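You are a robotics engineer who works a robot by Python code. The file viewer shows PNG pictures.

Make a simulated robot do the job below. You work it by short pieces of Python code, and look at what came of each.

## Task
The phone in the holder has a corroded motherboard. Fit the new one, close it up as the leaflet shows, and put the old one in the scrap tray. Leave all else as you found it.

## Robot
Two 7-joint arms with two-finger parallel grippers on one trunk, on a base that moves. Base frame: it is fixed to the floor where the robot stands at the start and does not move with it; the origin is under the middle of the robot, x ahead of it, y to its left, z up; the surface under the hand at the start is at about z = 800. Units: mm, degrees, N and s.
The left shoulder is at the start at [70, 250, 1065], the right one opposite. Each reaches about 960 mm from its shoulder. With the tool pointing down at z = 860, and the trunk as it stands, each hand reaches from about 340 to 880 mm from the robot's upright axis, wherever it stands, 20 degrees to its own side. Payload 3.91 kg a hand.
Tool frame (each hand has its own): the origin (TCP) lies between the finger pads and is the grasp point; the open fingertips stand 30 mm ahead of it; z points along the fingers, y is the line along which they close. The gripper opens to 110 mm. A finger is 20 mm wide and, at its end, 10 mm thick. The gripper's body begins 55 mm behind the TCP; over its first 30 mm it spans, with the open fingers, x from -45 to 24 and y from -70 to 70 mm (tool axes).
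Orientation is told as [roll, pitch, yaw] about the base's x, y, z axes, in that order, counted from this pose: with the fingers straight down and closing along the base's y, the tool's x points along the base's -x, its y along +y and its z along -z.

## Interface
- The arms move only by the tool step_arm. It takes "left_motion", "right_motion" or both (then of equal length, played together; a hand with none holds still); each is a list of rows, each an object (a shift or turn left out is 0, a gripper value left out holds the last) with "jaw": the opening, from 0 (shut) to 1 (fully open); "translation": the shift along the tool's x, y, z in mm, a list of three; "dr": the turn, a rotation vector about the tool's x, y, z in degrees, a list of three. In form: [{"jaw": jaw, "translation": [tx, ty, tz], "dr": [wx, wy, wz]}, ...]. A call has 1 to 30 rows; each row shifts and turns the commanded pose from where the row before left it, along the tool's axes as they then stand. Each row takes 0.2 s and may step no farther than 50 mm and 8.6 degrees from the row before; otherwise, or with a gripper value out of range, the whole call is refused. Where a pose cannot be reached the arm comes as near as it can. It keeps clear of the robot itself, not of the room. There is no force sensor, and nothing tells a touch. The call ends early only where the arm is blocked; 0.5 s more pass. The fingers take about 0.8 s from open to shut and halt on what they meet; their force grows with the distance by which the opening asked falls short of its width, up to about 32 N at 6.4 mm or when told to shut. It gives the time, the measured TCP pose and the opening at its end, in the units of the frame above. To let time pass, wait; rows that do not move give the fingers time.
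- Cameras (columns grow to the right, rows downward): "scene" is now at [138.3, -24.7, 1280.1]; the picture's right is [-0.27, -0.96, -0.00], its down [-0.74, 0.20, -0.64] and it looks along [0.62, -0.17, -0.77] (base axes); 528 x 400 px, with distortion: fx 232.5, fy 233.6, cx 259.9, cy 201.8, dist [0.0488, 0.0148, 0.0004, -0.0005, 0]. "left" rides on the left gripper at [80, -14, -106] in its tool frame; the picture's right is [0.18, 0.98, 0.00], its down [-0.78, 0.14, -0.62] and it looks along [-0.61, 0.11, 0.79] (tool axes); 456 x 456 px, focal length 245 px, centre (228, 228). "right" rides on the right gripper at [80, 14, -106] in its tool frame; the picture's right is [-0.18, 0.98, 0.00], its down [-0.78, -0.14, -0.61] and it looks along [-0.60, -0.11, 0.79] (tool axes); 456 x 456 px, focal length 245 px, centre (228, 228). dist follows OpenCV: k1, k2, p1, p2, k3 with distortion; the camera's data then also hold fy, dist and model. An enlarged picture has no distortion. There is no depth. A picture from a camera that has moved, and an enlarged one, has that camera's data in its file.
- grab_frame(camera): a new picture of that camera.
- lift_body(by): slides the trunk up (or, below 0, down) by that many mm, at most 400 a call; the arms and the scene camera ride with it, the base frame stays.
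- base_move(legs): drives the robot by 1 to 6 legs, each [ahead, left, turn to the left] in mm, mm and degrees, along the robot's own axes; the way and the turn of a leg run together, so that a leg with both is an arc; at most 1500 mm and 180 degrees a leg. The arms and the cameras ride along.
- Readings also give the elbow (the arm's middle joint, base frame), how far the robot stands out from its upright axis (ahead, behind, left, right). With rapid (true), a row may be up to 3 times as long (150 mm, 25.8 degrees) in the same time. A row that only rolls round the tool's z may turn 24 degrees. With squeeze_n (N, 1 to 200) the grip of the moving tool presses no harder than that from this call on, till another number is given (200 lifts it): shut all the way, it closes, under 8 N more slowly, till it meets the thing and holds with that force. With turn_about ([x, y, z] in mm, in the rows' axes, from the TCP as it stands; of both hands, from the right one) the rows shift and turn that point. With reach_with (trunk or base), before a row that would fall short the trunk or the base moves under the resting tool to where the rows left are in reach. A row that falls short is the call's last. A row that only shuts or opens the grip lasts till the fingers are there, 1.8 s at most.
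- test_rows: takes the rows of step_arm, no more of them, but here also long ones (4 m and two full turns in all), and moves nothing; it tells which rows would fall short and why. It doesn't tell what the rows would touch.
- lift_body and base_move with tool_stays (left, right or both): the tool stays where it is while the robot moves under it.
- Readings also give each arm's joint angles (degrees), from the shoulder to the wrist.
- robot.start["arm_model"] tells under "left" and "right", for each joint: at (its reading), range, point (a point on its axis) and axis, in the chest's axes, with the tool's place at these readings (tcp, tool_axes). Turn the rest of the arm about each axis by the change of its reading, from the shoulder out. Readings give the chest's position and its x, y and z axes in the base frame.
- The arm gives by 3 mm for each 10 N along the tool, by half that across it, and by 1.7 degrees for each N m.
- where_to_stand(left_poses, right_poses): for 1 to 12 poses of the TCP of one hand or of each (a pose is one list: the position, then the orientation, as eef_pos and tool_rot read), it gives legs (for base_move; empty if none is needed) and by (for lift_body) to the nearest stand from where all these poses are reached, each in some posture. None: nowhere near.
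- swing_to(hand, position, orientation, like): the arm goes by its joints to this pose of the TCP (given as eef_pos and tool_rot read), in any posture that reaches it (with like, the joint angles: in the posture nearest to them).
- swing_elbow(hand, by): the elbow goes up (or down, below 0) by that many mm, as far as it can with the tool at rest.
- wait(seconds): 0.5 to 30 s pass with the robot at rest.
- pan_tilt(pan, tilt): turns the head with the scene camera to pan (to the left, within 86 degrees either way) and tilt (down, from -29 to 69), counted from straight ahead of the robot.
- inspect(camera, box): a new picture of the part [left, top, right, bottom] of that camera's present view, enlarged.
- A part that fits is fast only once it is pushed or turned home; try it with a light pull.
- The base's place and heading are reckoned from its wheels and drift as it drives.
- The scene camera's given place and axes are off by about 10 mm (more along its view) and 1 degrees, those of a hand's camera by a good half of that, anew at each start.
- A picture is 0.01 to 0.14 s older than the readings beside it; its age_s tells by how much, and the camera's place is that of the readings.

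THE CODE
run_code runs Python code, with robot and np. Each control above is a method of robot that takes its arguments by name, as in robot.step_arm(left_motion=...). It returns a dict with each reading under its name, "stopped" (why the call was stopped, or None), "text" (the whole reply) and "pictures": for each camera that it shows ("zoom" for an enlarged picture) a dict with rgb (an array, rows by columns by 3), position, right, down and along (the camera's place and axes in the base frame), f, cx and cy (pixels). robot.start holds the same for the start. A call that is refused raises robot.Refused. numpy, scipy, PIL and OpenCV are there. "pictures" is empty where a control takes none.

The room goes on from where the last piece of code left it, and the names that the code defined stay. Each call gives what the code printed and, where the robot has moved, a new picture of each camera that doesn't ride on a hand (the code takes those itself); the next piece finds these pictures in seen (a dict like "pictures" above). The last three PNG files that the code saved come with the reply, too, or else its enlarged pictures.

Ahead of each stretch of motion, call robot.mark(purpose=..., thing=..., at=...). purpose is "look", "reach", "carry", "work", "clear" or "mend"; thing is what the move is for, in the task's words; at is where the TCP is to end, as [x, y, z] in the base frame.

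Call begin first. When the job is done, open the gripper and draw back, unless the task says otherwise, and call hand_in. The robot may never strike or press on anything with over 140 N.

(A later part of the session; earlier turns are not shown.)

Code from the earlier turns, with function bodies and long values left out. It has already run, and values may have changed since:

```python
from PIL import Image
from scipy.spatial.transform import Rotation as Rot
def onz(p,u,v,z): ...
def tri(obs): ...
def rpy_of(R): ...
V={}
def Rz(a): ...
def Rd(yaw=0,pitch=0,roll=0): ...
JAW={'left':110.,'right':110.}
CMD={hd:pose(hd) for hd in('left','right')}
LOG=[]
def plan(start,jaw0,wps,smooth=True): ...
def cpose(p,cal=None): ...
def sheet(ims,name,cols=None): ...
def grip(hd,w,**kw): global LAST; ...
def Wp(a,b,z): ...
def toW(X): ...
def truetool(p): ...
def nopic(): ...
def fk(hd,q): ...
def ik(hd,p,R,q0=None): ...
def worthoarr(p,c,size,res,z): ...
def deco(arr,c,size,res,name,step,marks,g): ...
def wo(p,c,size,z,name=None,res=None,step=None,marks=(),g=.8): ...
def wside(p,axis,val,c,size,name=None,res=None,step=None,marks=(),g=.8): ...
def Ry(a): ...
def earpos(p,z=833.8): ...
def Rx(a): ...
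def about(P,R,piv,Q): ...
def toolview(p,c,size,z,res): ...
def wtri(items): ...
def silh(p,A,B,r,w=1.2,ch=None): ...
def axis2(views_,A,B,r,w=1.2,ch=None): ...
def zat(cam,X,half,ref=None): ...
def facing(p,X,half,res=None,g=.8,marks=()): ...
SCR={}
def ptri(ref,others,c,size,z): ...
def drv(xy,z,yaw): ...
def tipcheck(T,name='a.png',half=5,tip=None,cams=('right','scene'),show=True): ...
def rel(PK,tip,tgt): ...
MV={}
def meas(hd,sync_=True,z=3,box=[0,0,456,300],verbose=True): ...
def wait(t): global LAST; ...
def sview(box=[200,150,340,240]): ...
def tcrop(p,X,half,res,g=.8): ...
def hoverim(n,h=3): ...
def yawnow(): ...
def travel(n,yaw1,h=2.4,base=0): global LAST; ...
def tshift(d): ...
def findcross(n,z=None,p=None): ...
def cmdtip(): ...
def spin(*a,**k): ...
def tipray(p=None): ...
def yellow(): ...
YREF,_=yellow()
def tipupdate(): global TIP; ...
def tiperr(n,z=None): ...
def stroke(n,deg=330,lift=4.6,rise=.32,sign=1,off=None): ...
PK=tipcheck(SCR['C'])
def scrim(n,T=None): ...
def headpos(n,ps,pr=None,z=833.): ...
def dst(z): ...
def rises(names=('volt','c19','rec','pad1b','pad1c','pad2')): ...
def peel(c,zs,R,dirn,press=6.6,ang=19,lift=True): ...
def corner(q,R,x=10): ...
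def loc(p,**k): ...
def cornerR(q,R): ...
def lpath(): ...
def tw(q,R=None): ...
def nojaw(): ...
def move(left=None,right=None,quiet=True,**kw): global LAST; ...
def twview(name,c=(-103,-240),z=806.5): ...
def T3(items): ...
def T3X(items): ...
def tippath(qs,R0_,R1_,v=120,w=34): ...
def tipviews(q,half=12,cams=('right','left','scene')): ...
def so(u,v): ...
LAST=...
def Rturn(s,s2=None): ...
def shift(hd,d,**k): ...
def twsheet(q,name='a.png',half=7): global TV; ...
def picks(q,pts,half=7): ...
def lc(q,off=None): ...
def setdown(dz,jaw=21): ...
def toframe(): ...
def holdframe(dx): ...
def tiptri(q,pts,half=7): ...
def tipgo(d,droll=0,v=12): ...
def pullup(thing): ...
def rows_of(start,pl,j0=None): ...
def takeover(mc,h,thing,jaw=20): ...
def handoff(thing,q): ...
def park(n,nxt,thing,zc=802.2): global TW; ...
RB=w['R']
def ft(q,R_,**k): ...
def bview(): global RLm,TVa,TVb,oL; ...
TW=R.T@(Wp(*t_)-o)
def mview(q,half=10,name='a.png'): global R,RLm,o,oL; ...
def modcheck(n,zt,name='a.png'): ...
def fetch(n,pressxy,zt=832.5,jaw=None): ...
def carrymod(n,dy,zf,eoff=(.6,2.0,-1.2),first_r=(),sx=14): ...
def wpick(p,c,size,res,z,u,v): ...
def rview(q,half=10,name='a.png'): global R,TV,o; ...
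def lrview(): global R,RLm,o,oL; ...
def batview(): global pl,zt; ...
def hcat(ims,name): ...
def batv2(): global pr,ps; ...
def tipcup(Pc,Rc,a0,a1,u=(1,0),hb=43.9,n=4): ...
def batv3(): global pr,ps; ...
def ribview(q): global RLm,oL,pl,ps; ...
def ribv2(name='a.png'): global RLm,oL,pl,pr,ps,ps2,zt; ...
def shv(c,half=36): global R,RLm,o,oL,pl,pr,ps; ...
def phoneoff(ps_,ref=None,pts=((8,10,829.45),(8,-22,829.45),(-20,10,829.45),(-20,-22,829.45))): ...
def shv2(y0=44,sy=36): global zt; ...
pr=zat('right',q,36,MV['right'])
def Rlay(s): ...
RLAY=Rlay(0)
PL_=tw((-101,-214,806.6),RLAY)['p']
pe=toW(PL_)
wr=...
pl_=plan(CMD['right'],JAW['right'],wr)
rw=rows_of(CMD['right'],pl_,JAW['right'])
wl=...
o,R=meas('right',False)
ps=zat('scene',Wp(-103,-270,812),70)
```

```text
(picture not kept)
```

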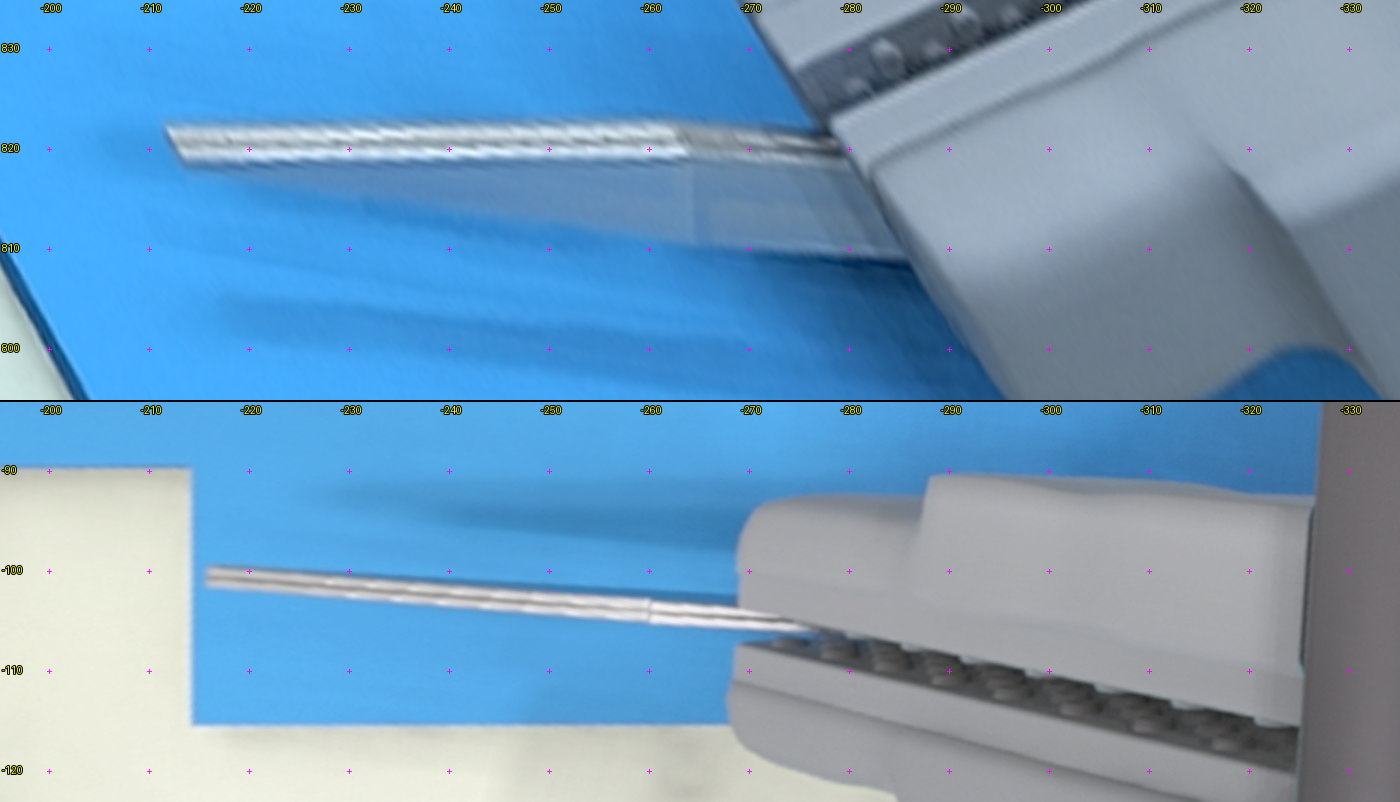

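```python
robot.mark(purpose='carry',thing='tweezers',at=shift('right',(-.8,1.5,-8.4))['p'].tolist())
move(right=[shift('right',(-.8,1.5,-4),v=25),shift('right',(-.8,1.5,-8.4),v=12)])
o,R=meas('right',False);print(toW(o+R@TW))
robot.mark(purpose='clear',thing='tweezers',at=CMD['right'][0].tolist())
LAST=robot.step_arm(right_motion=[{'jaw':5/110},{'jaw':9/110},{'jaw':18/110}]);JAW['right']=18
o,R=meas('right',False);print(LAST['right_width'])
sview([260,150,420,270]);ps=zat('scene',Wp(-103,-270,808),70);ps['delta']=MV['scene']['delta'];nopic()
sheet([wo(ps,(-103,-265),(40,140),805,res=10),wo(MV['right'],(-103,-265),(40,140),808,res=10)],'a.png',cols=1)
```

```text
meas right [-107.81 -304.24  825.83] err [-0.28  0.03  0.92] [-0.14 -0.07 -0.2 ]
[-101.73 -212.54  806.9 ]
meas right [-107.15 -305.41  826.35] err [ 0.38 -1.15  1.44] [-0.06 -0.08 -0.1 ]
17.8
at 706 s; pictures: scene, z.png, a.png
```

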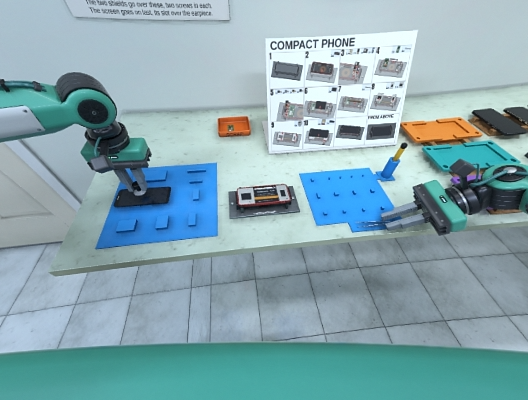

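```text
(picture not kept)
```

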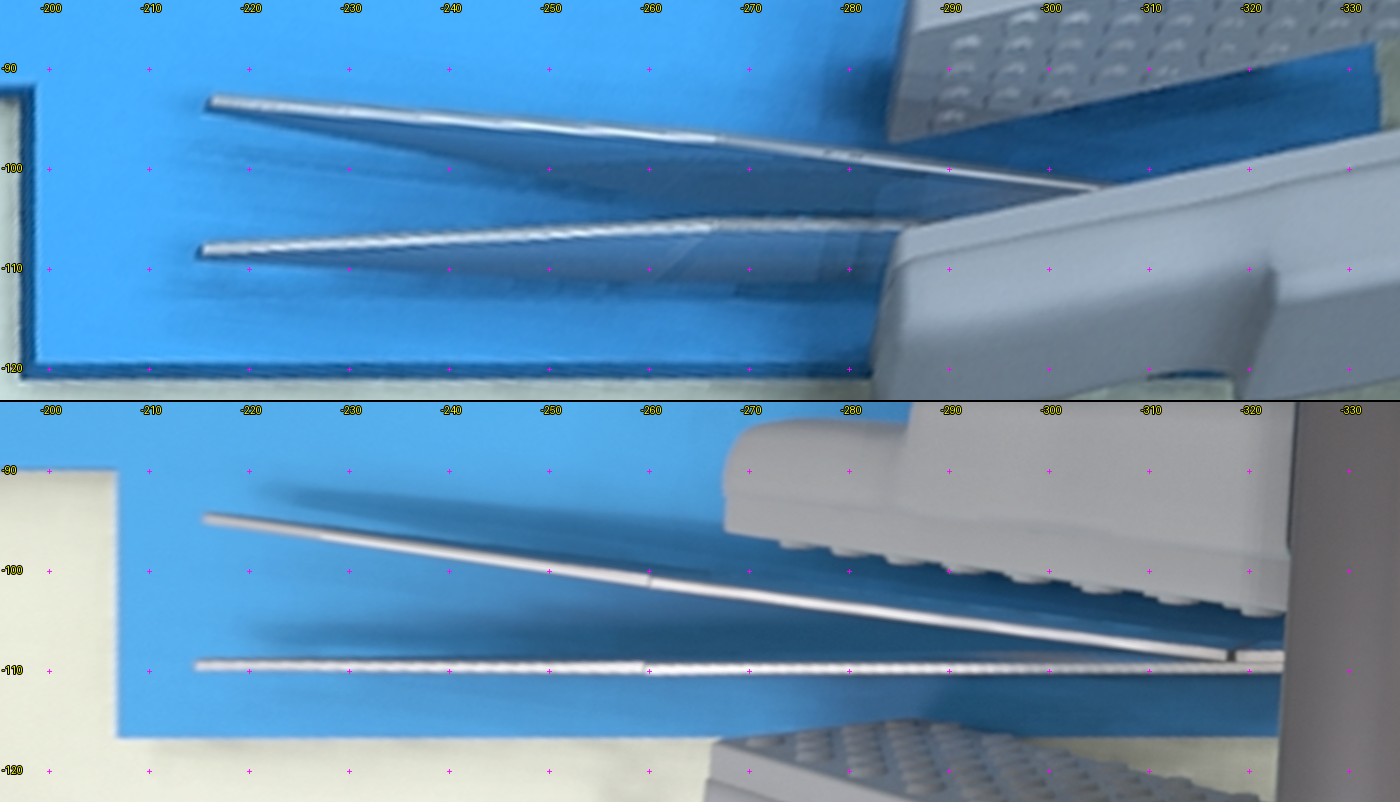

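```python
sview([300,110,440,230]);ps=zat('scene',Wp(55.6,-365.1,875),65);ps['delta']=MV['scene']['delta'];nopic()
hcat([wside(ps,'x',55.6,(875,-365),(130,50),res=6.5),wside(ps,'y',-365.1,(875,55.6),(130,50),res=6.5),wside(V['s0'],'x',55.6,(875,-365),(130,50),res=6.5)],'a.png')
print(toW(cpose(ps)[0]))
print([ (toW(l[3][0]).round(1).tolist()) for l in LOG if l[0]=='right' and abs(toW(l[3][0])[1]+365)<6])
```

```text
[-390.7    63.11 1276.02]
[[55.4, -365.0, 975.0], [56.2, -364.3, 897.0], [56.2, -364.4, 897.0], [55.6, -365.4, 961.4]]
at 706 s; pictures: z.png, a.png
```

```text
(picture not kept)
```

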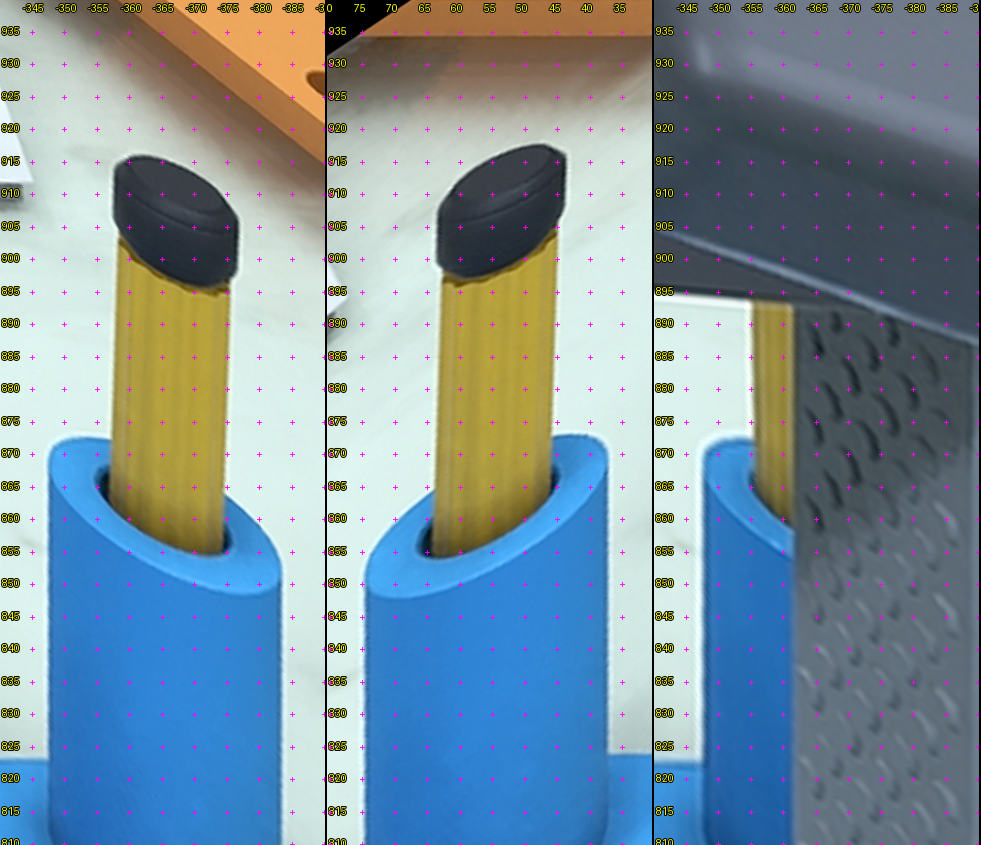

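```python
RD=Rd(yaw=-90)
wr=[shift('right',(0,-3,22),v=50),dict(p=Wp(-70,-335,900),R=Rd(yaw=-90,roll=36),jaw=30,v=150,w=40),dict(p=Wp(20,-362,952),R=Rd(yaw=-90,roll=6),jaw=36,v=150,w=40),dict(p=Wp(54,-365,948),R=RD,v=110),dict(p=Wp(55.4,-365.2,918),v=60)]
robot.mark(purpose='reach',thing='screwdriver',at=wr[-1]['p'].tolist())
move(right=wr)
o,R=meas('right',False,box=[0,0,456,400])
sview([300,110,440,230]);ps=zat('scene',Wp(55.6,-365.1,875),65);ps['delta']=MV['scene']['delta'];pr=zat('right',Wp(55.6,-365.1,885),40,MV['right']);nopic()
hcat([wo(pr,(55.6,-365.1),(44,44),909.5,res=14),wo(pr,(55.6,-365.1),(44,44),861,res=14),wside(ps,'x',55.6,(885,-365),(90,50),res=6.8)],'a.png')
```

```text
meas right [  55.29 -364.88  919.93] err [-0.11  0.32  1.93] [-0.08 -0.11 -0.18]
at 709 s; pictures: scene, z.png, a.png
```

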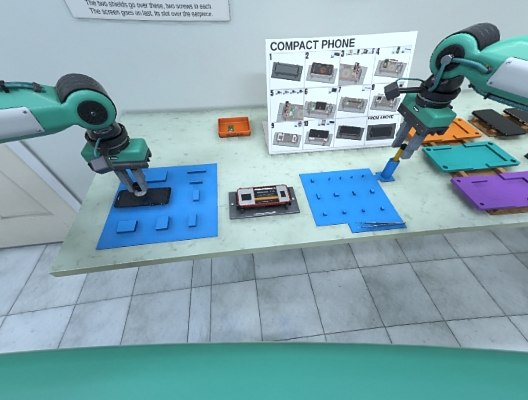

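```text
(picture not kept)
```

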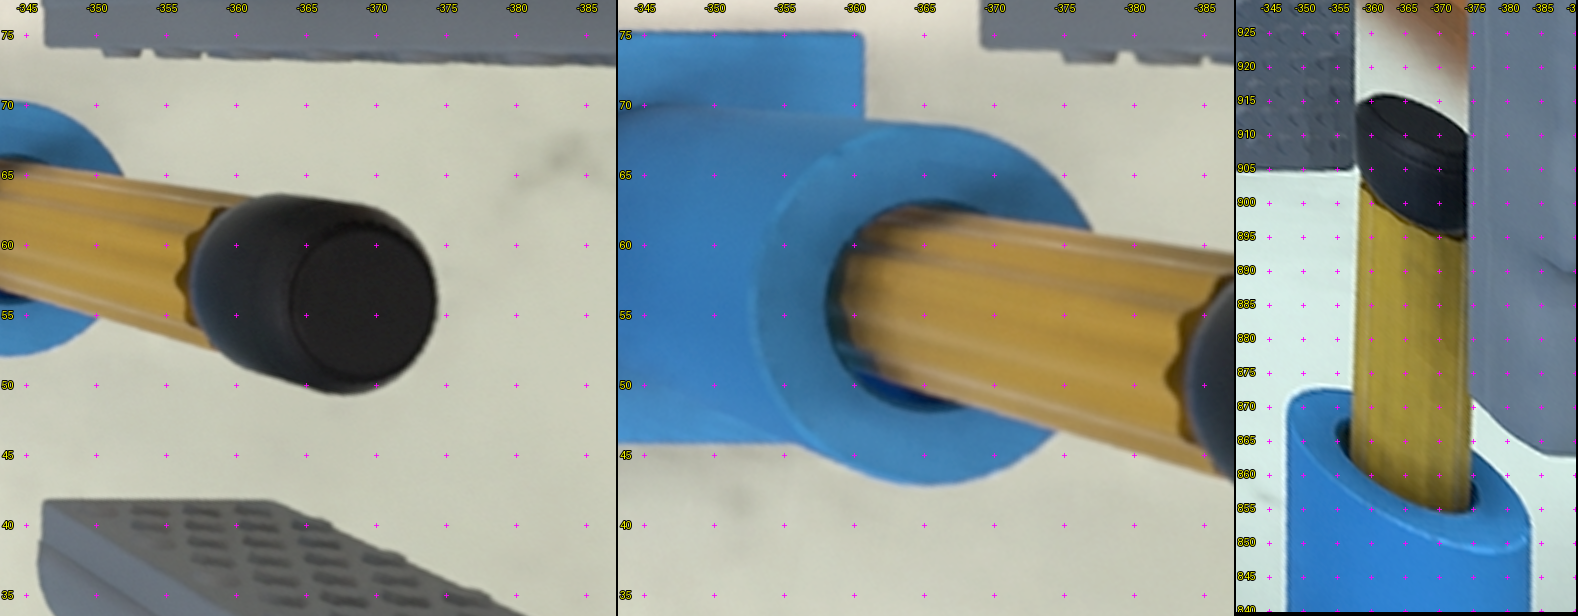

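```python
w=dict(p=Wp(56.2,-367.3,895.6),R=Rd(yaw=-90,roll=1.4),v=40,jaw=22)
robot.mark(purpose='reach',thing='screwdriver',at=w['p'].tolist())
move(right=[w])
o,R=meas('right',False,box=[0,0,456,400])
grip('right',0,squeeze_n=200)
o,R=meas('right',False,box=[0,0,456,400]);print(toW(o))
y_,q_=yellow();Image.fromarray(np.hstack([(y_*255).astype(np.uint8),(YREF*255).astype(np.uint8)])).save('a.png')
hcat([Image.fromarray(q_['rgb'])],'b.png')
```

```text
meas right [  56.23 -367.04  896.56] err [0.03 0.26 0.96] [-0.01 -0.06 -0.18]
right at [ 620.88 -585.98  895.47] rpy [ -0.07   1.54 -83.43] err [-1.09 -0.04 -0.13] [ 0.13  0.09 -0.13] | read-cam [0.67 0.29 0.8 ] w 12.2 q [95, 57, -94, 91, -86, 89, -63]
meas right [  56.28 -367.1   896.81] err [0.08 0.2  1.21] [ 0.13  0.06 -0.13]
[  56.28 -367.1   896.81]
at 711 s; pictures: scene, a.png, b.png
```

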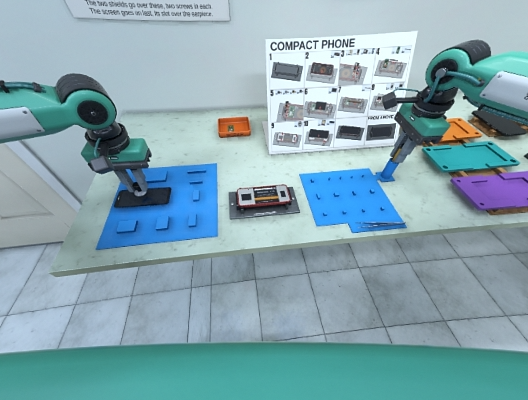

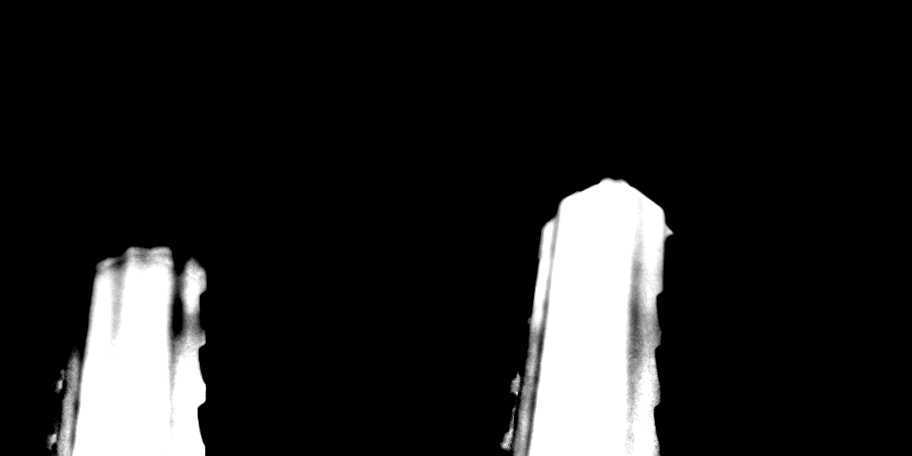

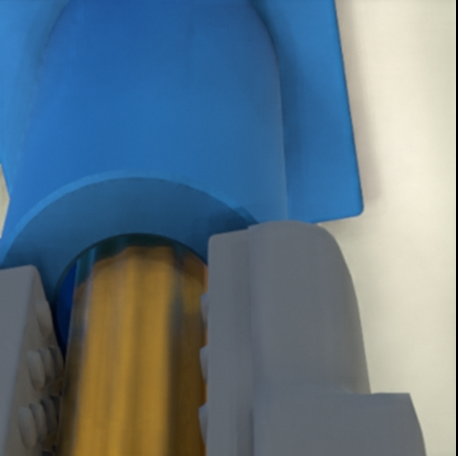

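```python
TIP=np.array([0,0,93.4]);p0,R0r=CMD['right']
wr=[dict(p=p0-R0r@[0,0,70],v=70),dict(p=Wp(46,-290,978),R=Rd(yaw=-50),v=170,w=80),dict(p=Wp(24,-120,966),R=Rd(yaw=30),v=190,w=80),dict(**drv(SCR['A'][:2],850,55),v=130,w=80),dict(**drv(SCR['A'][:2],838.5,55),v=30)]
robot.mark(purpose='carry',thing='screwdriver to the first screw',at=wr[-1]['p'].tolist())
move(right=wr,rapid=True)
o,R=meas('right',False,box=[0,0,456,330]);sview([200,140,340,240]);print(LAST['right_joint angles'],toW(o+R@TIP))
YREF0=YREF;y_,q_=yellow();Image.fromarray(np.hstack([(y_*255).astype(np.uint8),(YREF*255).astype(np.uint8)])).save('b.png')
def scrview(n,z=835,half=6,name='a.png'):
    global PK,pr,ps
    q=Wp(*SCR[n][:2],z);pr=zat('right',q,13,MV['right']);ps=zat('scene',q,20);ps['delta']=MV['scene']['delta'];nopic()
    a,fa=facing(pr,q,half,res=45,g=.9);b,fb=facing(ps,q,half,res=45,g=.9);PK={'right':fa,'scene':fb};hcat([a,b],name)
scrview('A',836)
```

```text
meas right [ 15.75 -60.24 930.62] err [ 0.14 -0.48 -1.28] [-0.35  0.08 -0.31]
[94.0, 29.9, -87.4, 104.3, -85.7, 93.9, -167.0] [ 15.61 -60.81 837.22]
at 716 s; pictures: scene, b.png, z.png, a.png
```

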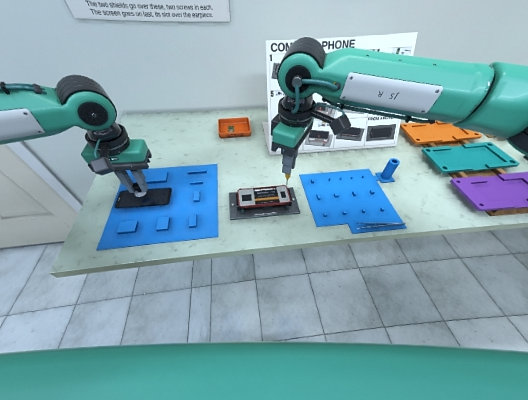

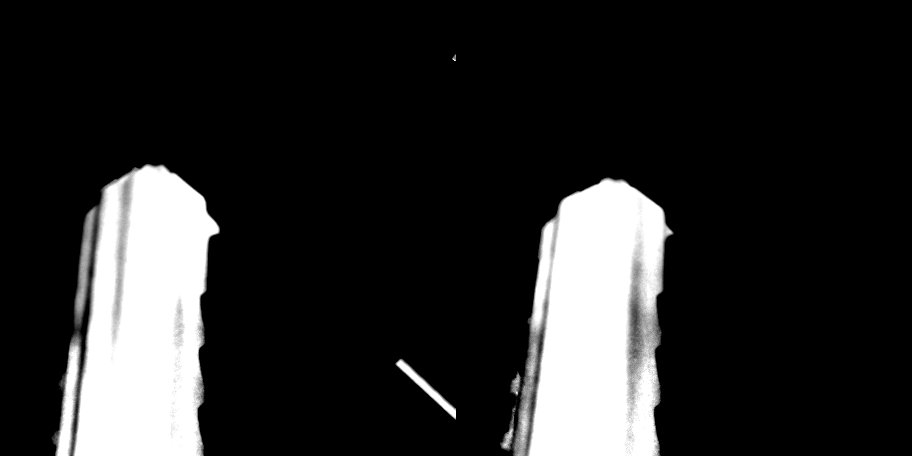

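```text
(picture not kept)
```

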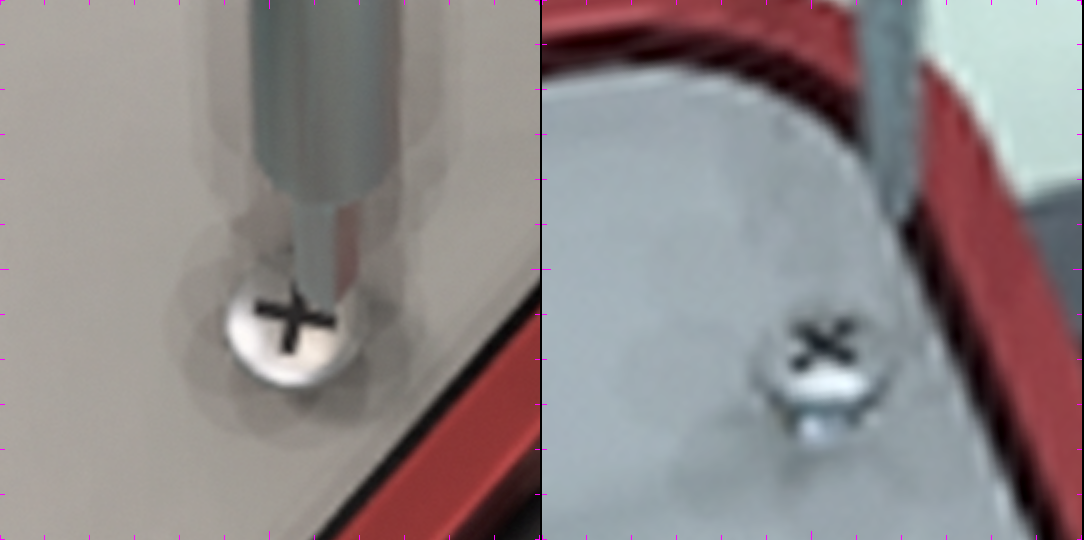

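```python
A_,ra=tri([PK['right'](325,300),PK['scene'](352,219)]);B_,rb=tri([PK['right'](295,314),PK['scene'](282,344)])
print(toW(A_),ra,toW(B_),rb,'TIP',R.T@(A_-o))
psA=zat('scene',Wp(0,-10,833),70);psA['delta']=MV['scene']['delta']
ims=[]
for n in 'ABCD':
    q=Wp(*SCR[n][:2],833);p1=zat('right',q,13,MV['right']);p2=zat('scene',q,20);p2['delta']=MV['scene']['delta']
    ims+=[wo(p1,SCR[n][:2],(6,6),833.1,res=36,marks=[SCR[n][:2]]),wo(p2,SCR[n][:2],(6,6),833.1,res=36)]
    try: headpos(n,p2,p1,833.1)
    except Exception as e: print(n,e)
nopic();sheet(ims,'a.png',cols=8)
```

```text
[ 15.41 -61.54 837.33] [0.08 0.08] [ 16.   -60.17 833.06] [0. 0.] TIP [ 0.71 -0.25 93.3 ]
A [ 15.99 -60.17 833.11] [0.01 0.01] ang 30 score 0.66 scene-only z 833.55
B [-21.55 -57.05 833.13] [0.01 0.01] ang 30 score 0.79 scene-only z 833.10
C [ 21.94  36.65 833.05] [0.03 0.03] ang 35 score 0.74 scene-only z 833.53
D [-21.13  36.57 833.05] [0.02 0.02] ang 35 score 0.74 scene-only z 833.68
at 716 s; pictures: z.png, a.png
```

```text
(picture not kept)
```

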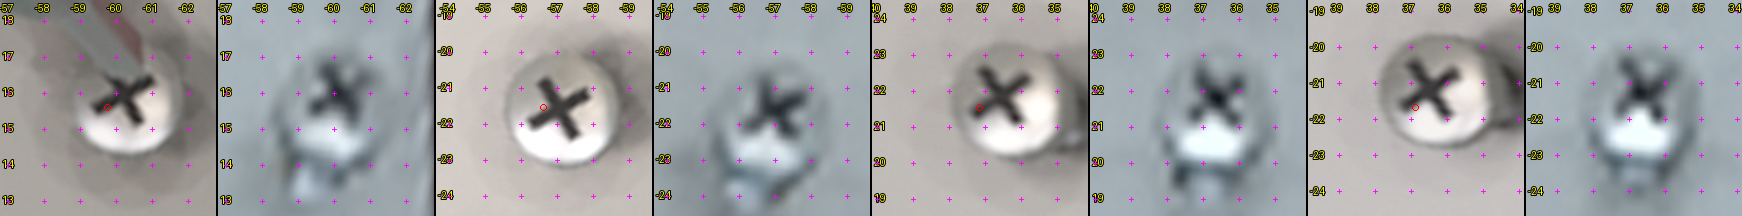

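```python
SCR0={k:v.copy() for k,v in SCR.items()}
for k,xy in dict(A=(15.95,-60.15),B=(-21.5,-57.0),C=(21.9,36.7),D=(-21.2,36.6)).items(): SCR[k][:2]=xy
TIP0=np.array([.71,-.25,93.3]);TIP=TIP0.copy();YREF=yellow()[0]
act=toW(A_);OFFS=(cmdtip()-act)[:2];ZOFF=(cmdtip()-act)[2];print(OFFS,ZOFF)
JAW['right']=0
e=SCR['A'][:2]+OFFS-cmdtip()[:2]
robot.mark(purpose='work',thing='screw A: tighten',at=(CMD['right'][0]+[0,0,-7]).tolist())
move(right=[shift('right',(*e,-2.6),v=12)])
o,R=meas('right',False,box=[0,0,456,330]);sview([200,140,340,240]);print(toW(o+R@TIP)-SCR['A']);scrview('A',834)
```

```text
[-0.01  1.06] 1.2682140568726936
meas right [ 15.9  -59.42 928.69] err [-0.25 -1.05 -0.61] [-0.4  0.1 -0.3]
[-0.42 -0.64  3.74]
at 717 s; pictures: scene, z.png, a.png
```

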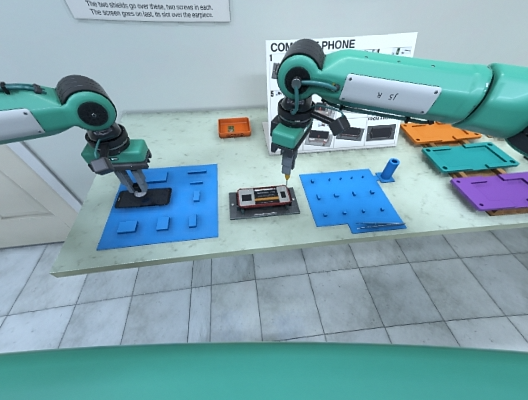

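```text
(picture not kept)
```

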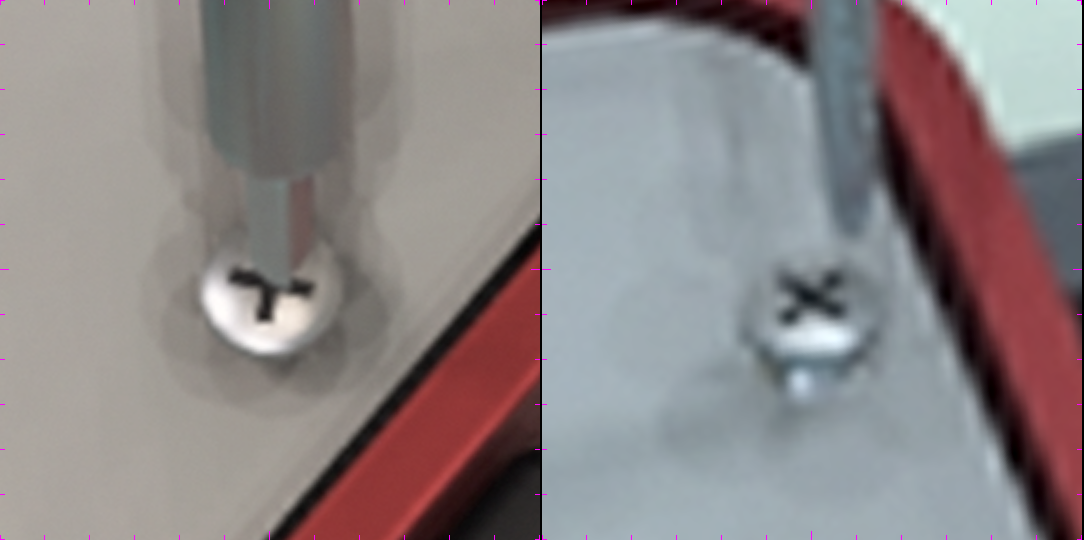

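```python
move(right=[shift('right',(.4,.45,-1),v=8),shift('right',(.4,.45,-5.1),v=10)])
o,R=meas('right',False,box=[0,0,456,330]);sview([200,140,340,240]);print(toW(o+R@TIP)-SCR['A'],cmdtip()-SCR['A']);scrview('A',834)
```

```text
meas right [ 16.1  -58.74 925.4 ] err [-0.45 -0.82  1.2 ] [-0.39 -0.04 -0.31]
[0.01 0.06 0.45] [ 0.39  1.51 -0.76]
at 717 s; pictures: scene, z.png, a.png
```

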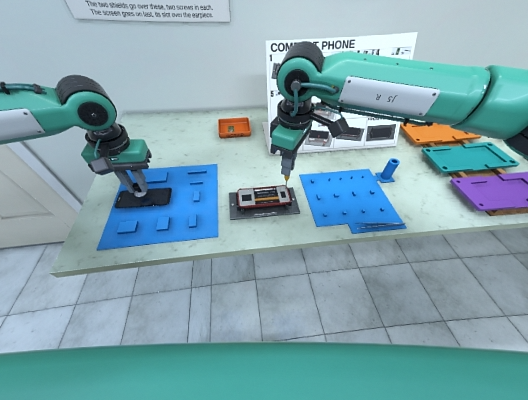

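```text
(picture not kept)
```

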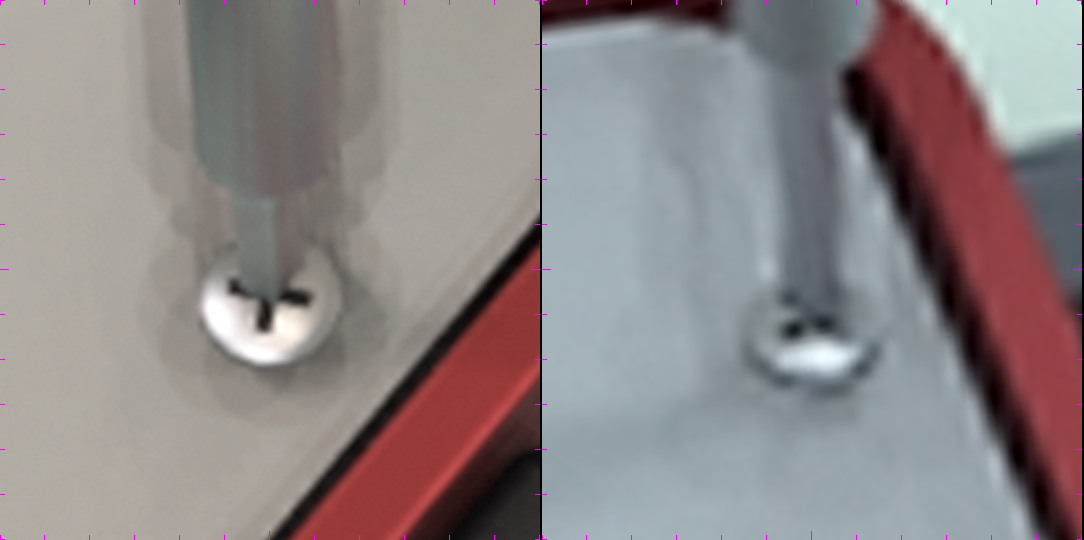

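```python
spin(-330,pre=[.8],dz=.3)
def chk(n,name='a.png'):
    global o,R
    tipupdate();o,R=meas('right',False,box=[0,0,456,330],verbose=False);sview([200,140,340,240])
    print(n,'t',LAST['time_s'],'q7',LAST['right_joint angles'][6],'tip',toW(o+R@TIP)-SCR[n],'cmd',cmdtip()-SCR[n],'TIP',TIP);scrview(n,833,name=name)
chk('A')
```

```text
A t 720.7 q7 161.7 tip [0.11 0.39 0.39] cmd [ 0.27  2.17 -1.86] TIP [ 0.06 -0.07 93.3 ]
at 721 s; pictures: scene, z.png, a.png
```

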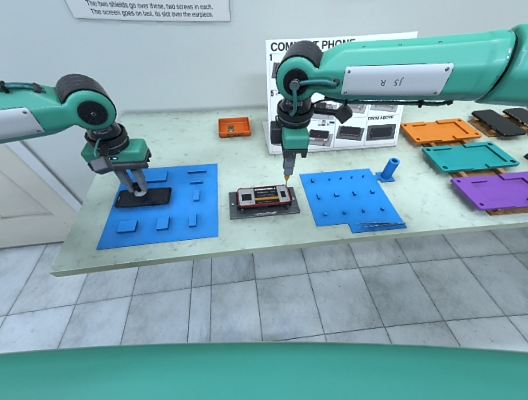

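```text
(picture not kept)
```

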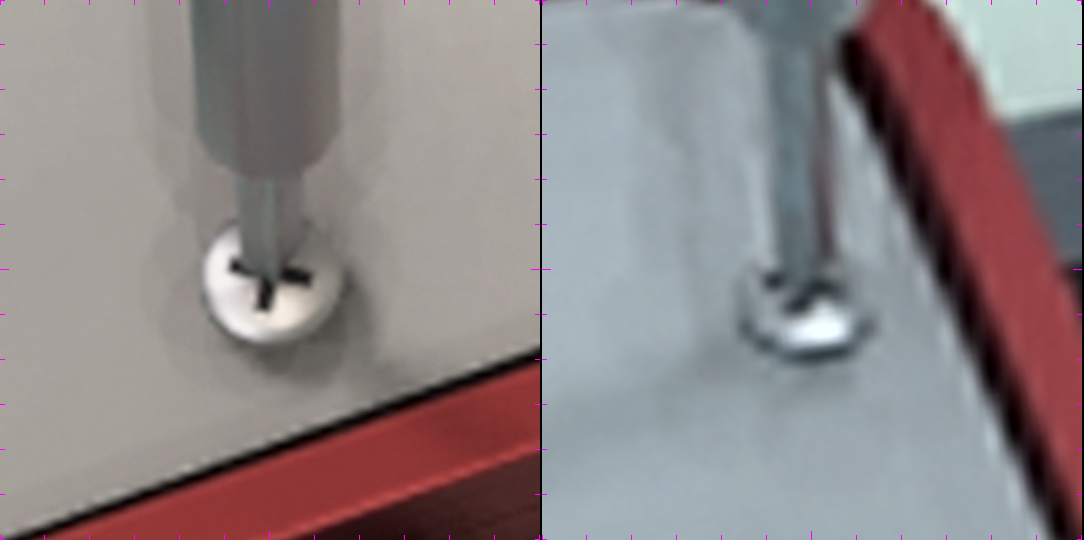

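```python
OFFS=np.array([.3,1.4])
def tstroke(n,deg=330,lift=5.0,rise=.3,back=330):
    e=SCR[n][:2]+OFFS-cmdtip()[:2]
    spin(back,pre=[tshift([*e,lift])],post=[lift/2]*2)
    spin(-deg,dz=rise*deg/330)
tstroke('A');chk('A')
```

```text
A t 727.6 q7 162.6 tip [0.16 0.79 0.12] cmd [ 0.35  1.81 -2.16] TIP [-0.35 -0.08 93.3 ]
at 728 s; pictures: scene, z.png, a.png
```

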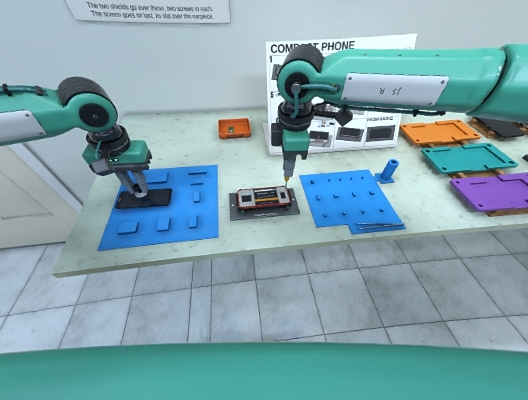

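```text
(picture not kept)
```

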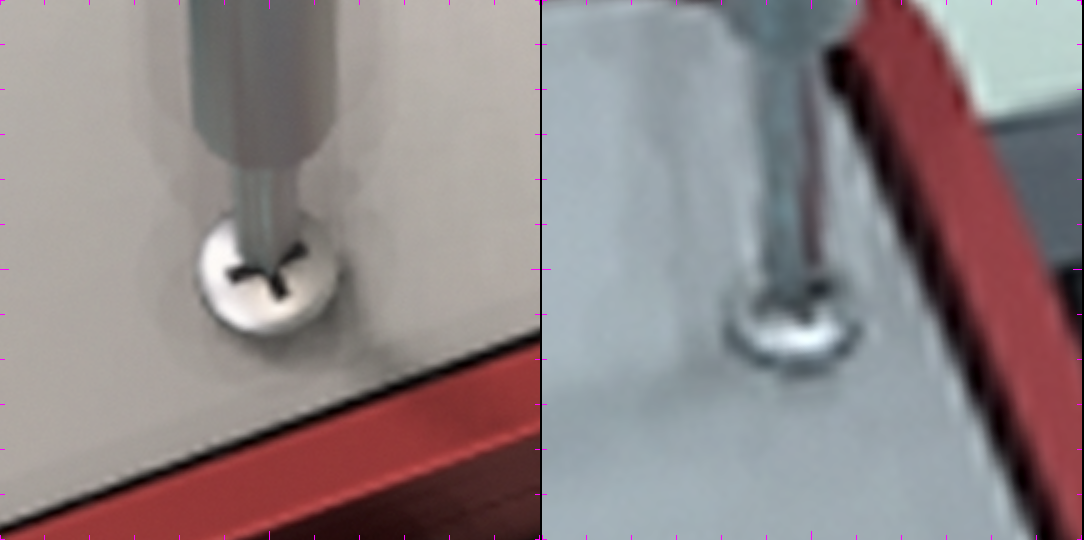

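```python
def chk2(n):
    global o,R
    tipupdate();o,R=meas('right',False,box=[0,0,456,330],verbose=False);sview([200,140,340,240])
    print(n,'t',LAST['time_s'],'q7',LAST['right_joint angles'][6],'tip',toW(o+R@TIP)-SCR[n],'cmd',cmdtip()-SCR[n],'TIP',TIP)
    q=Wp(*SCR[n][:2],832);pr=zat('right',q,13,MV['right']);ps=zat('scene',q,20);ps['delta']=MV['scene']['delta'];nopic()
    a=wo(pr,SCR[n][:2],(6,6),toW(o+R@TIP)[2],res=45,g=1);b=facing(ps,q,3,res=45,g=.9)[0]
    S=Image.new('RGB',(a.width,a.height*2));S.paste(a,(0,0));S.paste(b,(0,a.height));return S
ims=[chk2('A')]
for k in range(2):
    tstroke('A');ims.append(chk2('A'))
hcat(ims+[wo(V['r15z'],SCR0['A'][:2],(6,6),831.6,res=45,g=1)],'a.png')
```

```text
A t 727.6 q7 162.6 tip [0.16 0.78 0.13] cmd [ 0.35  1.8  -2.16] TIP [-0.34 -0.08 93.3 ]
A t 734.6 q7 162.9 tip [ 0.16  0.85 -0.17] cmd [ 0.35  1.83 -2.46] TIP [-0.77 -0.1  93.3 ]
A t 741.6 q7 162.9 tip [ 0.09 -0.09 -0.  ] cmd [ 0.33  1.38 -2.76] TIP [-0.75 -0.13 93.3 ]
at 742 s; pictures: scene, z.png, a.png
```

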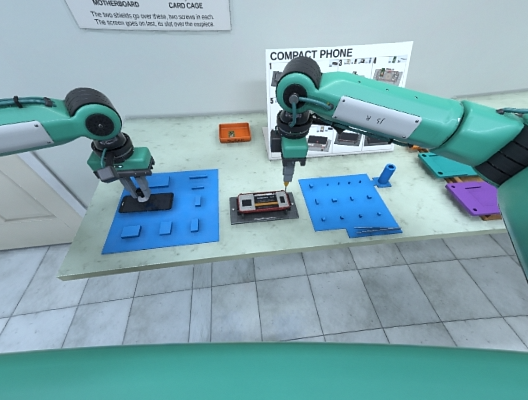

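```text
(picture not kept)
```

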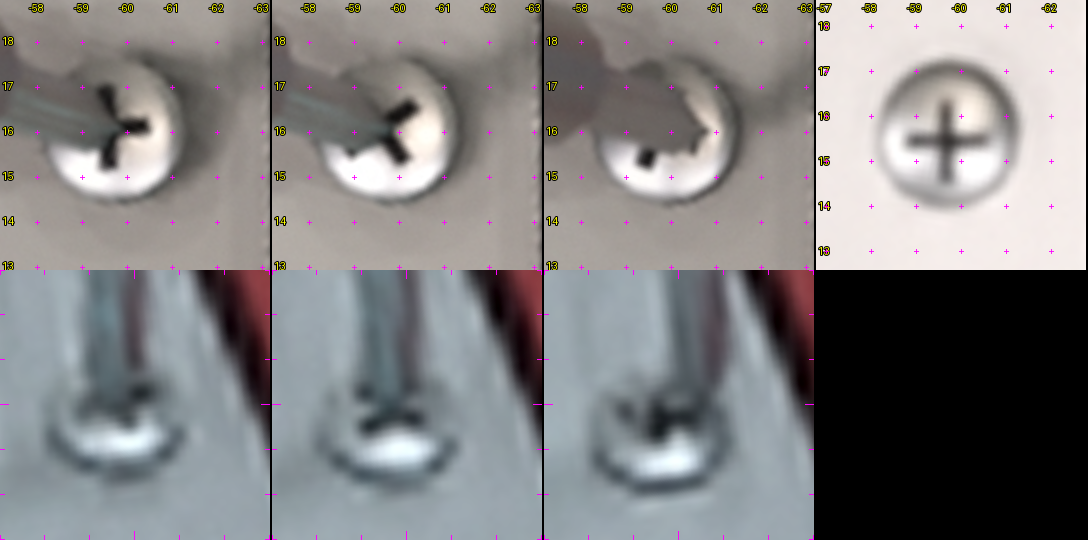

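```python
TIP0=TIP0+[.4,0,0];tipupdate();SCR['A'][:2]=(15.95,-59.8);OFFS=np.array([.25,1.3])
tstroke('A',deg=200);ims=[chk2('A')]
hcat(ims,'a.png')
```

```text
A t 747.5 q7 32.4 tip [ 0.13 -0.07 -0.13] cmd [ 0.31  1.61 -2.94] TIP [-0.13 -0.34 93.3 ]
at 747 s; pictures: scene, z.png, a.png
```

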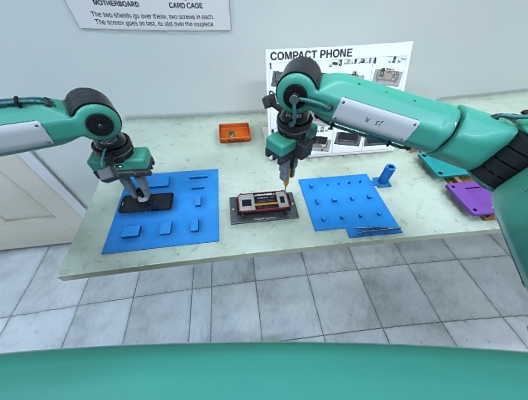

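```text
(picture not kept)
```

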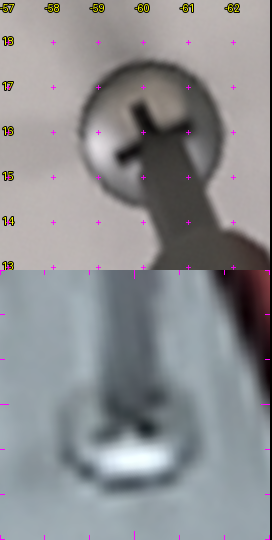

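```python
spin(-45,dz=.05);ims.append(chk2('A'));hcat(ims,'a.png');print(LAST['right_width'])
```

```text
A t 748.2 q7 77.4 tip [ 0.53  0.22 -0.08] cmd [ 0.38  1.85 -2.99] TIP [-0.1  -0.59 93.3 ]
12.2
at 748 s; pictures: scene, z.png, a.png
```

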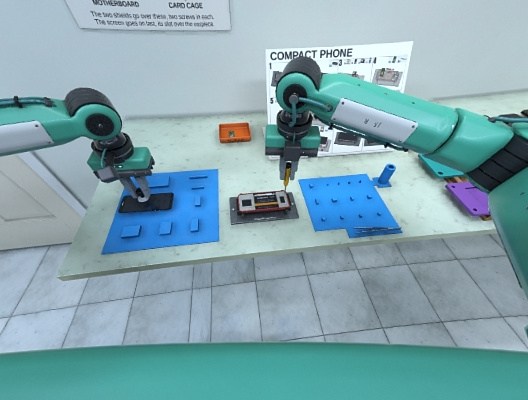

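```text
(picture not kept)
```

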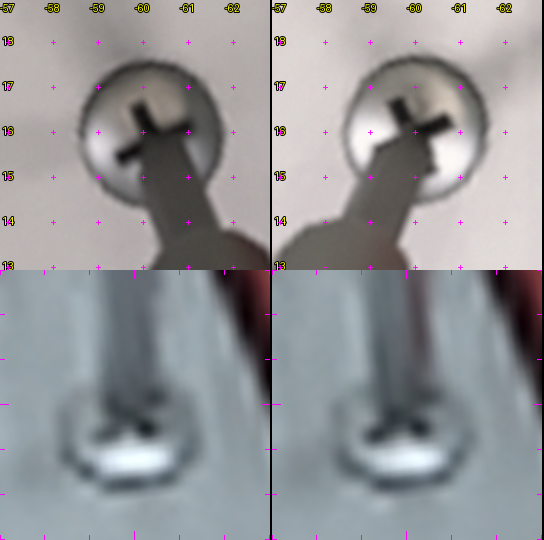

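```python
SCR['B'][:2]=(-21.45,-56.8)
robot.mark(purpose='reach',thing='screw B',at=drv(SCR['B'][:2],836,55)['p'].tolist())
travel('B',55,h=2.9,base=1.5)
def hov(n,prev=()):
    global o,R
    tipupdate();o,R=meas('right',False,box=[0,0,456,330],verbose=False);sview([200,140,340,240])
    print(n,'t',LAST['time_s'],'q7',LAST['right_joint angles'][6],'tip',toW(o+R@TIP)-SCR[n],'cmd',cmdtip()-SCR[n],'TIP',TIP)
    ims=[]
    for m in prev:
        q=Wp(*SCR[m][:2],831.6);p1=zat('right',q,13,MV['right']);p2=zat('scene',q,20);p2['delta']=MV['scene']['delta']
        try: headpos(m,p2,p1,831.6)
        except Exception as e: print(m,e)
        ims+=[facing(p1,q,4,res=45)[0],facing(p2,q,4,res=45)[0]]
    if ims: hcat(ims,'b.png')
    scrview(n,834.5)
hov('B','A')
```

```text
B t 751.4 q7 -161.7 tip [-0.05  0.68  5.04] cmd [0.22 1.37 4.4 ] TIP [-0.14 -0.53 93.3 ]
A [ 15.71 -59.73 832.  ] [0.04 0.04] ang 25 score 0.78 scene-only z 831.66
at 751 s; pictures: scene, b.png, z.png, a.png
```

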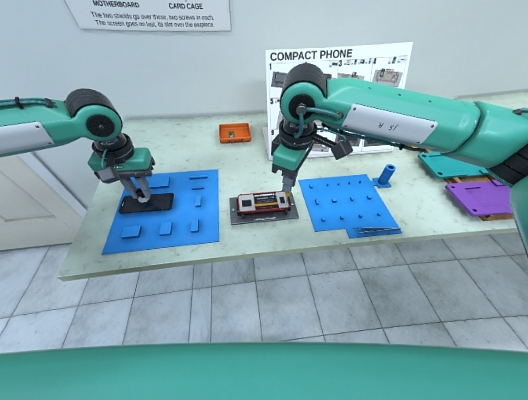

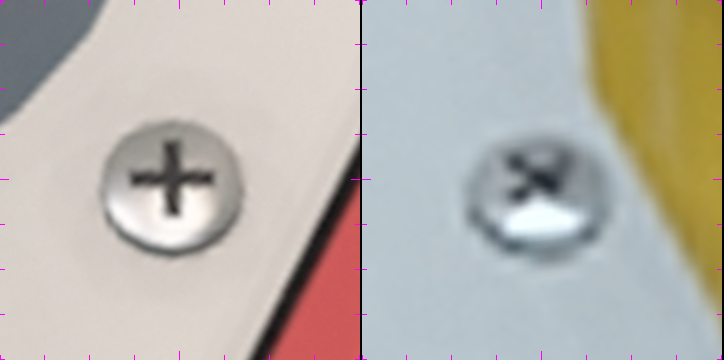

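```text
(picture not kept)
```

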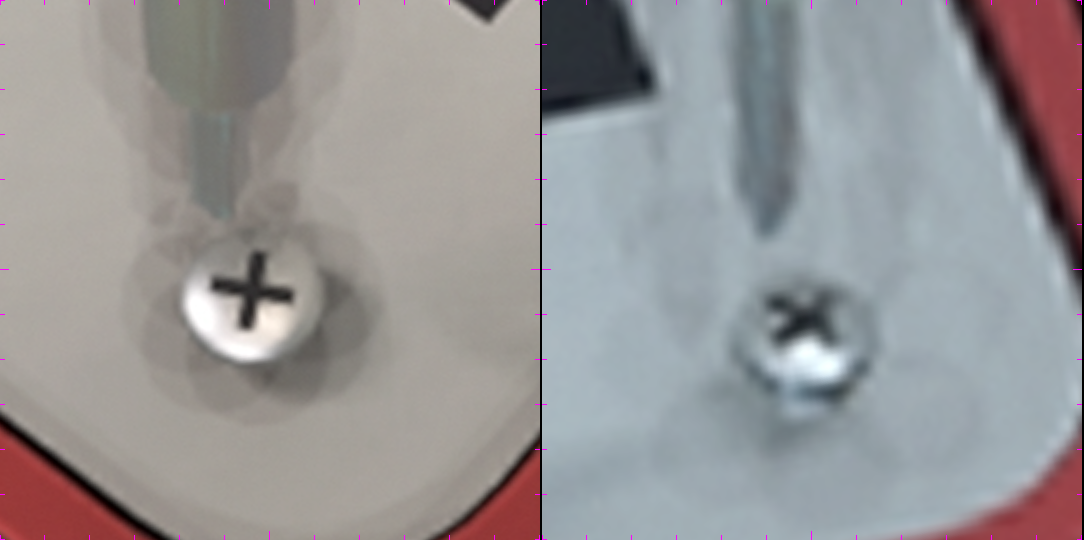

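```python
def aim(n,tr,ts,cr,cs,cal=True):
    global TIP,TIP0,act
    A_,ra=tri([PK['right'](*tr),PK['scene'](ts[0]-542,ts[1])]);B_,rb=tri([PK['right'](*cr),PK['scene'](cs[0]-542,cs[1])])
    T=R.T@(A_-o);print('tip',toW(A_),ra,'screw',toW(B_),rb,'TIP meas',T,'est',TIP,'tip-screw',toW(A_)-toW(B_));return toW(A_),toW(B_)
a_,b_=aim('B',(219,217),(766,238),(252,290),(799,316))
# same points on fixed heights
print([toW(onz(*PK[c](*uv),833.1)).round(2) for c,uv in (('right',(252,290)),('scene',(799-542,316)))],[toW(onz(*PK[c](*uv),toW(o+R@TIP)[2])).round(2) for c,uv in (('right',(219,217)),('scene',(766-542,238)))],toW(o+R@TIP))
```

```text
tip [-21.76 -55.62 836.42] [0.02 0.02] screw [-21.67 -56.47 833.22] [0.04 0.04] TIP meas [-0.4  -0.03 93.45] est [-0.14 -0.53 93.3 ] tip-screw [-0.09  0.85  3.2 ]
[array([-21.67, -56.47, 833.1 ]), array([-21.54, -56.48, 833.1 ])] [array([-21.8 , -55.65, 836.57]), array([-21.9 , -55.59, 836.57])] [-21.5  -56.12 836.57]
at 751 s; pictures: none, as the robot has not moved
```

```python
TIP0=TIP0+(np.array([-.4,-.03,93.45])-TIP);tipupdate();SCR['B'][:2]=(-21.65,-56.47)
def seat(n,d,ztip):
    global o,R
    robot.mark(purpose='work',thing='screw %s: tighten'%n,at=(CMD['right'][0]+[0,0,-6]).tolist())
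    dz=ztip-832.3+2.6
    move(right=[shift('right',(*d,-(ztip-834.2)),v=10),shift('right',(*d,-dz),v=12)])
    tipupdate();o,R=meas('right',False,box=[0,0,456,330],verbose=False);sview([200,140,340,240]);print(toW(o+R@TIP)-SCR[n],cmdtip()-SCR[n],TIP);scrview(n,833)
seat('B',(.1,-.75),836.45)
```

```text
[-0.19 -0.13  0.4 ] [ 0.24  0.75 -2.5 ] [-0.36 -0.03 93.45]
at 753 s; pictures: scene, z.png, a.png
```

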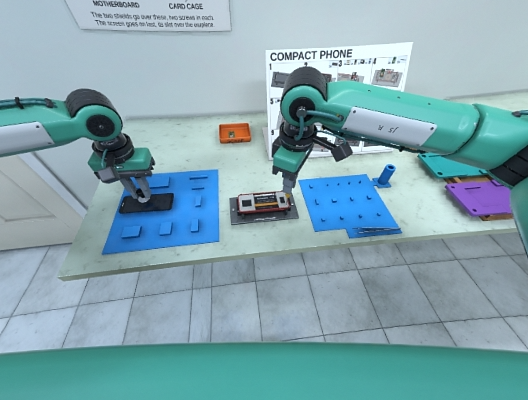

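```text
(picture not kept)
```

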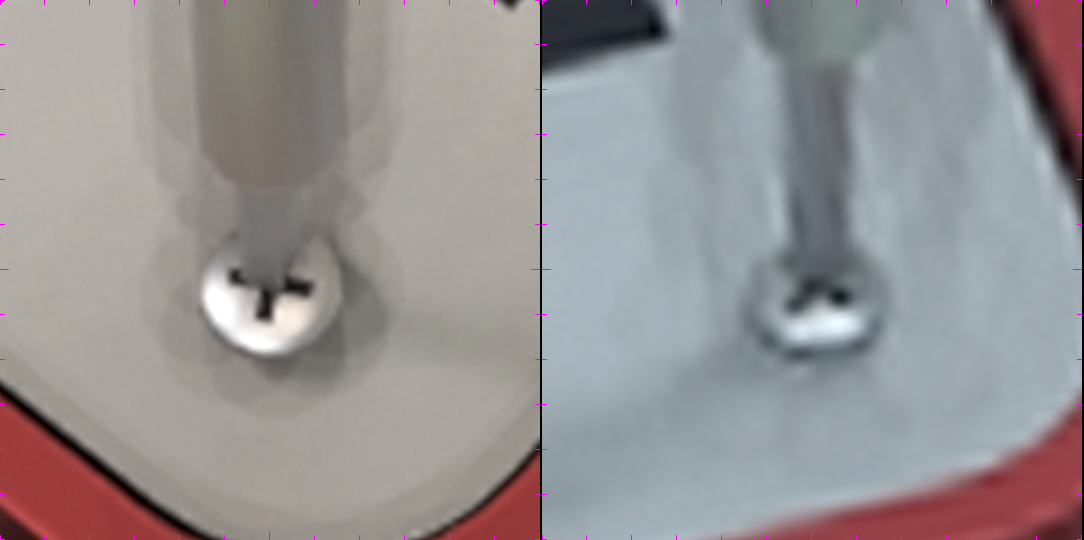

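```python
OFFS=np.array([.3,1.1])
spin(-330,dz=.4);ims=[chk2('B')]
tstroke('B');ims.append(chk2('B'))
hcat(ims,'a.png')
```

```text
B t 756.0 q7 168.1 tip [-0.03 -0.11  0.41] cmd [ 0.19  1.05 -2.9 ] TIP [-0.66  0.04 93.45]
B t 763.1 q7 168.3 tip [0.13 0.24 0.19] cmd [ 0.38  1.74 -3.2 ] TIP [-1.3   0.01 93.45]
at 763 s; pictures: scene, z.png, a.png
```

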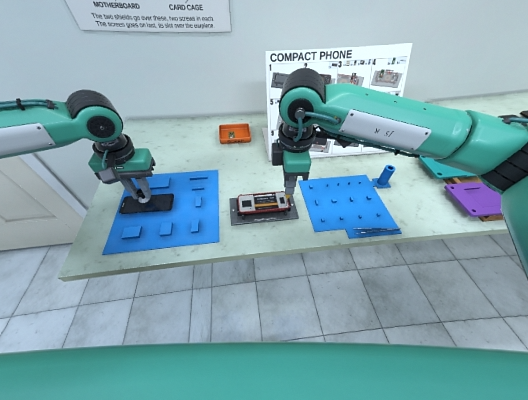

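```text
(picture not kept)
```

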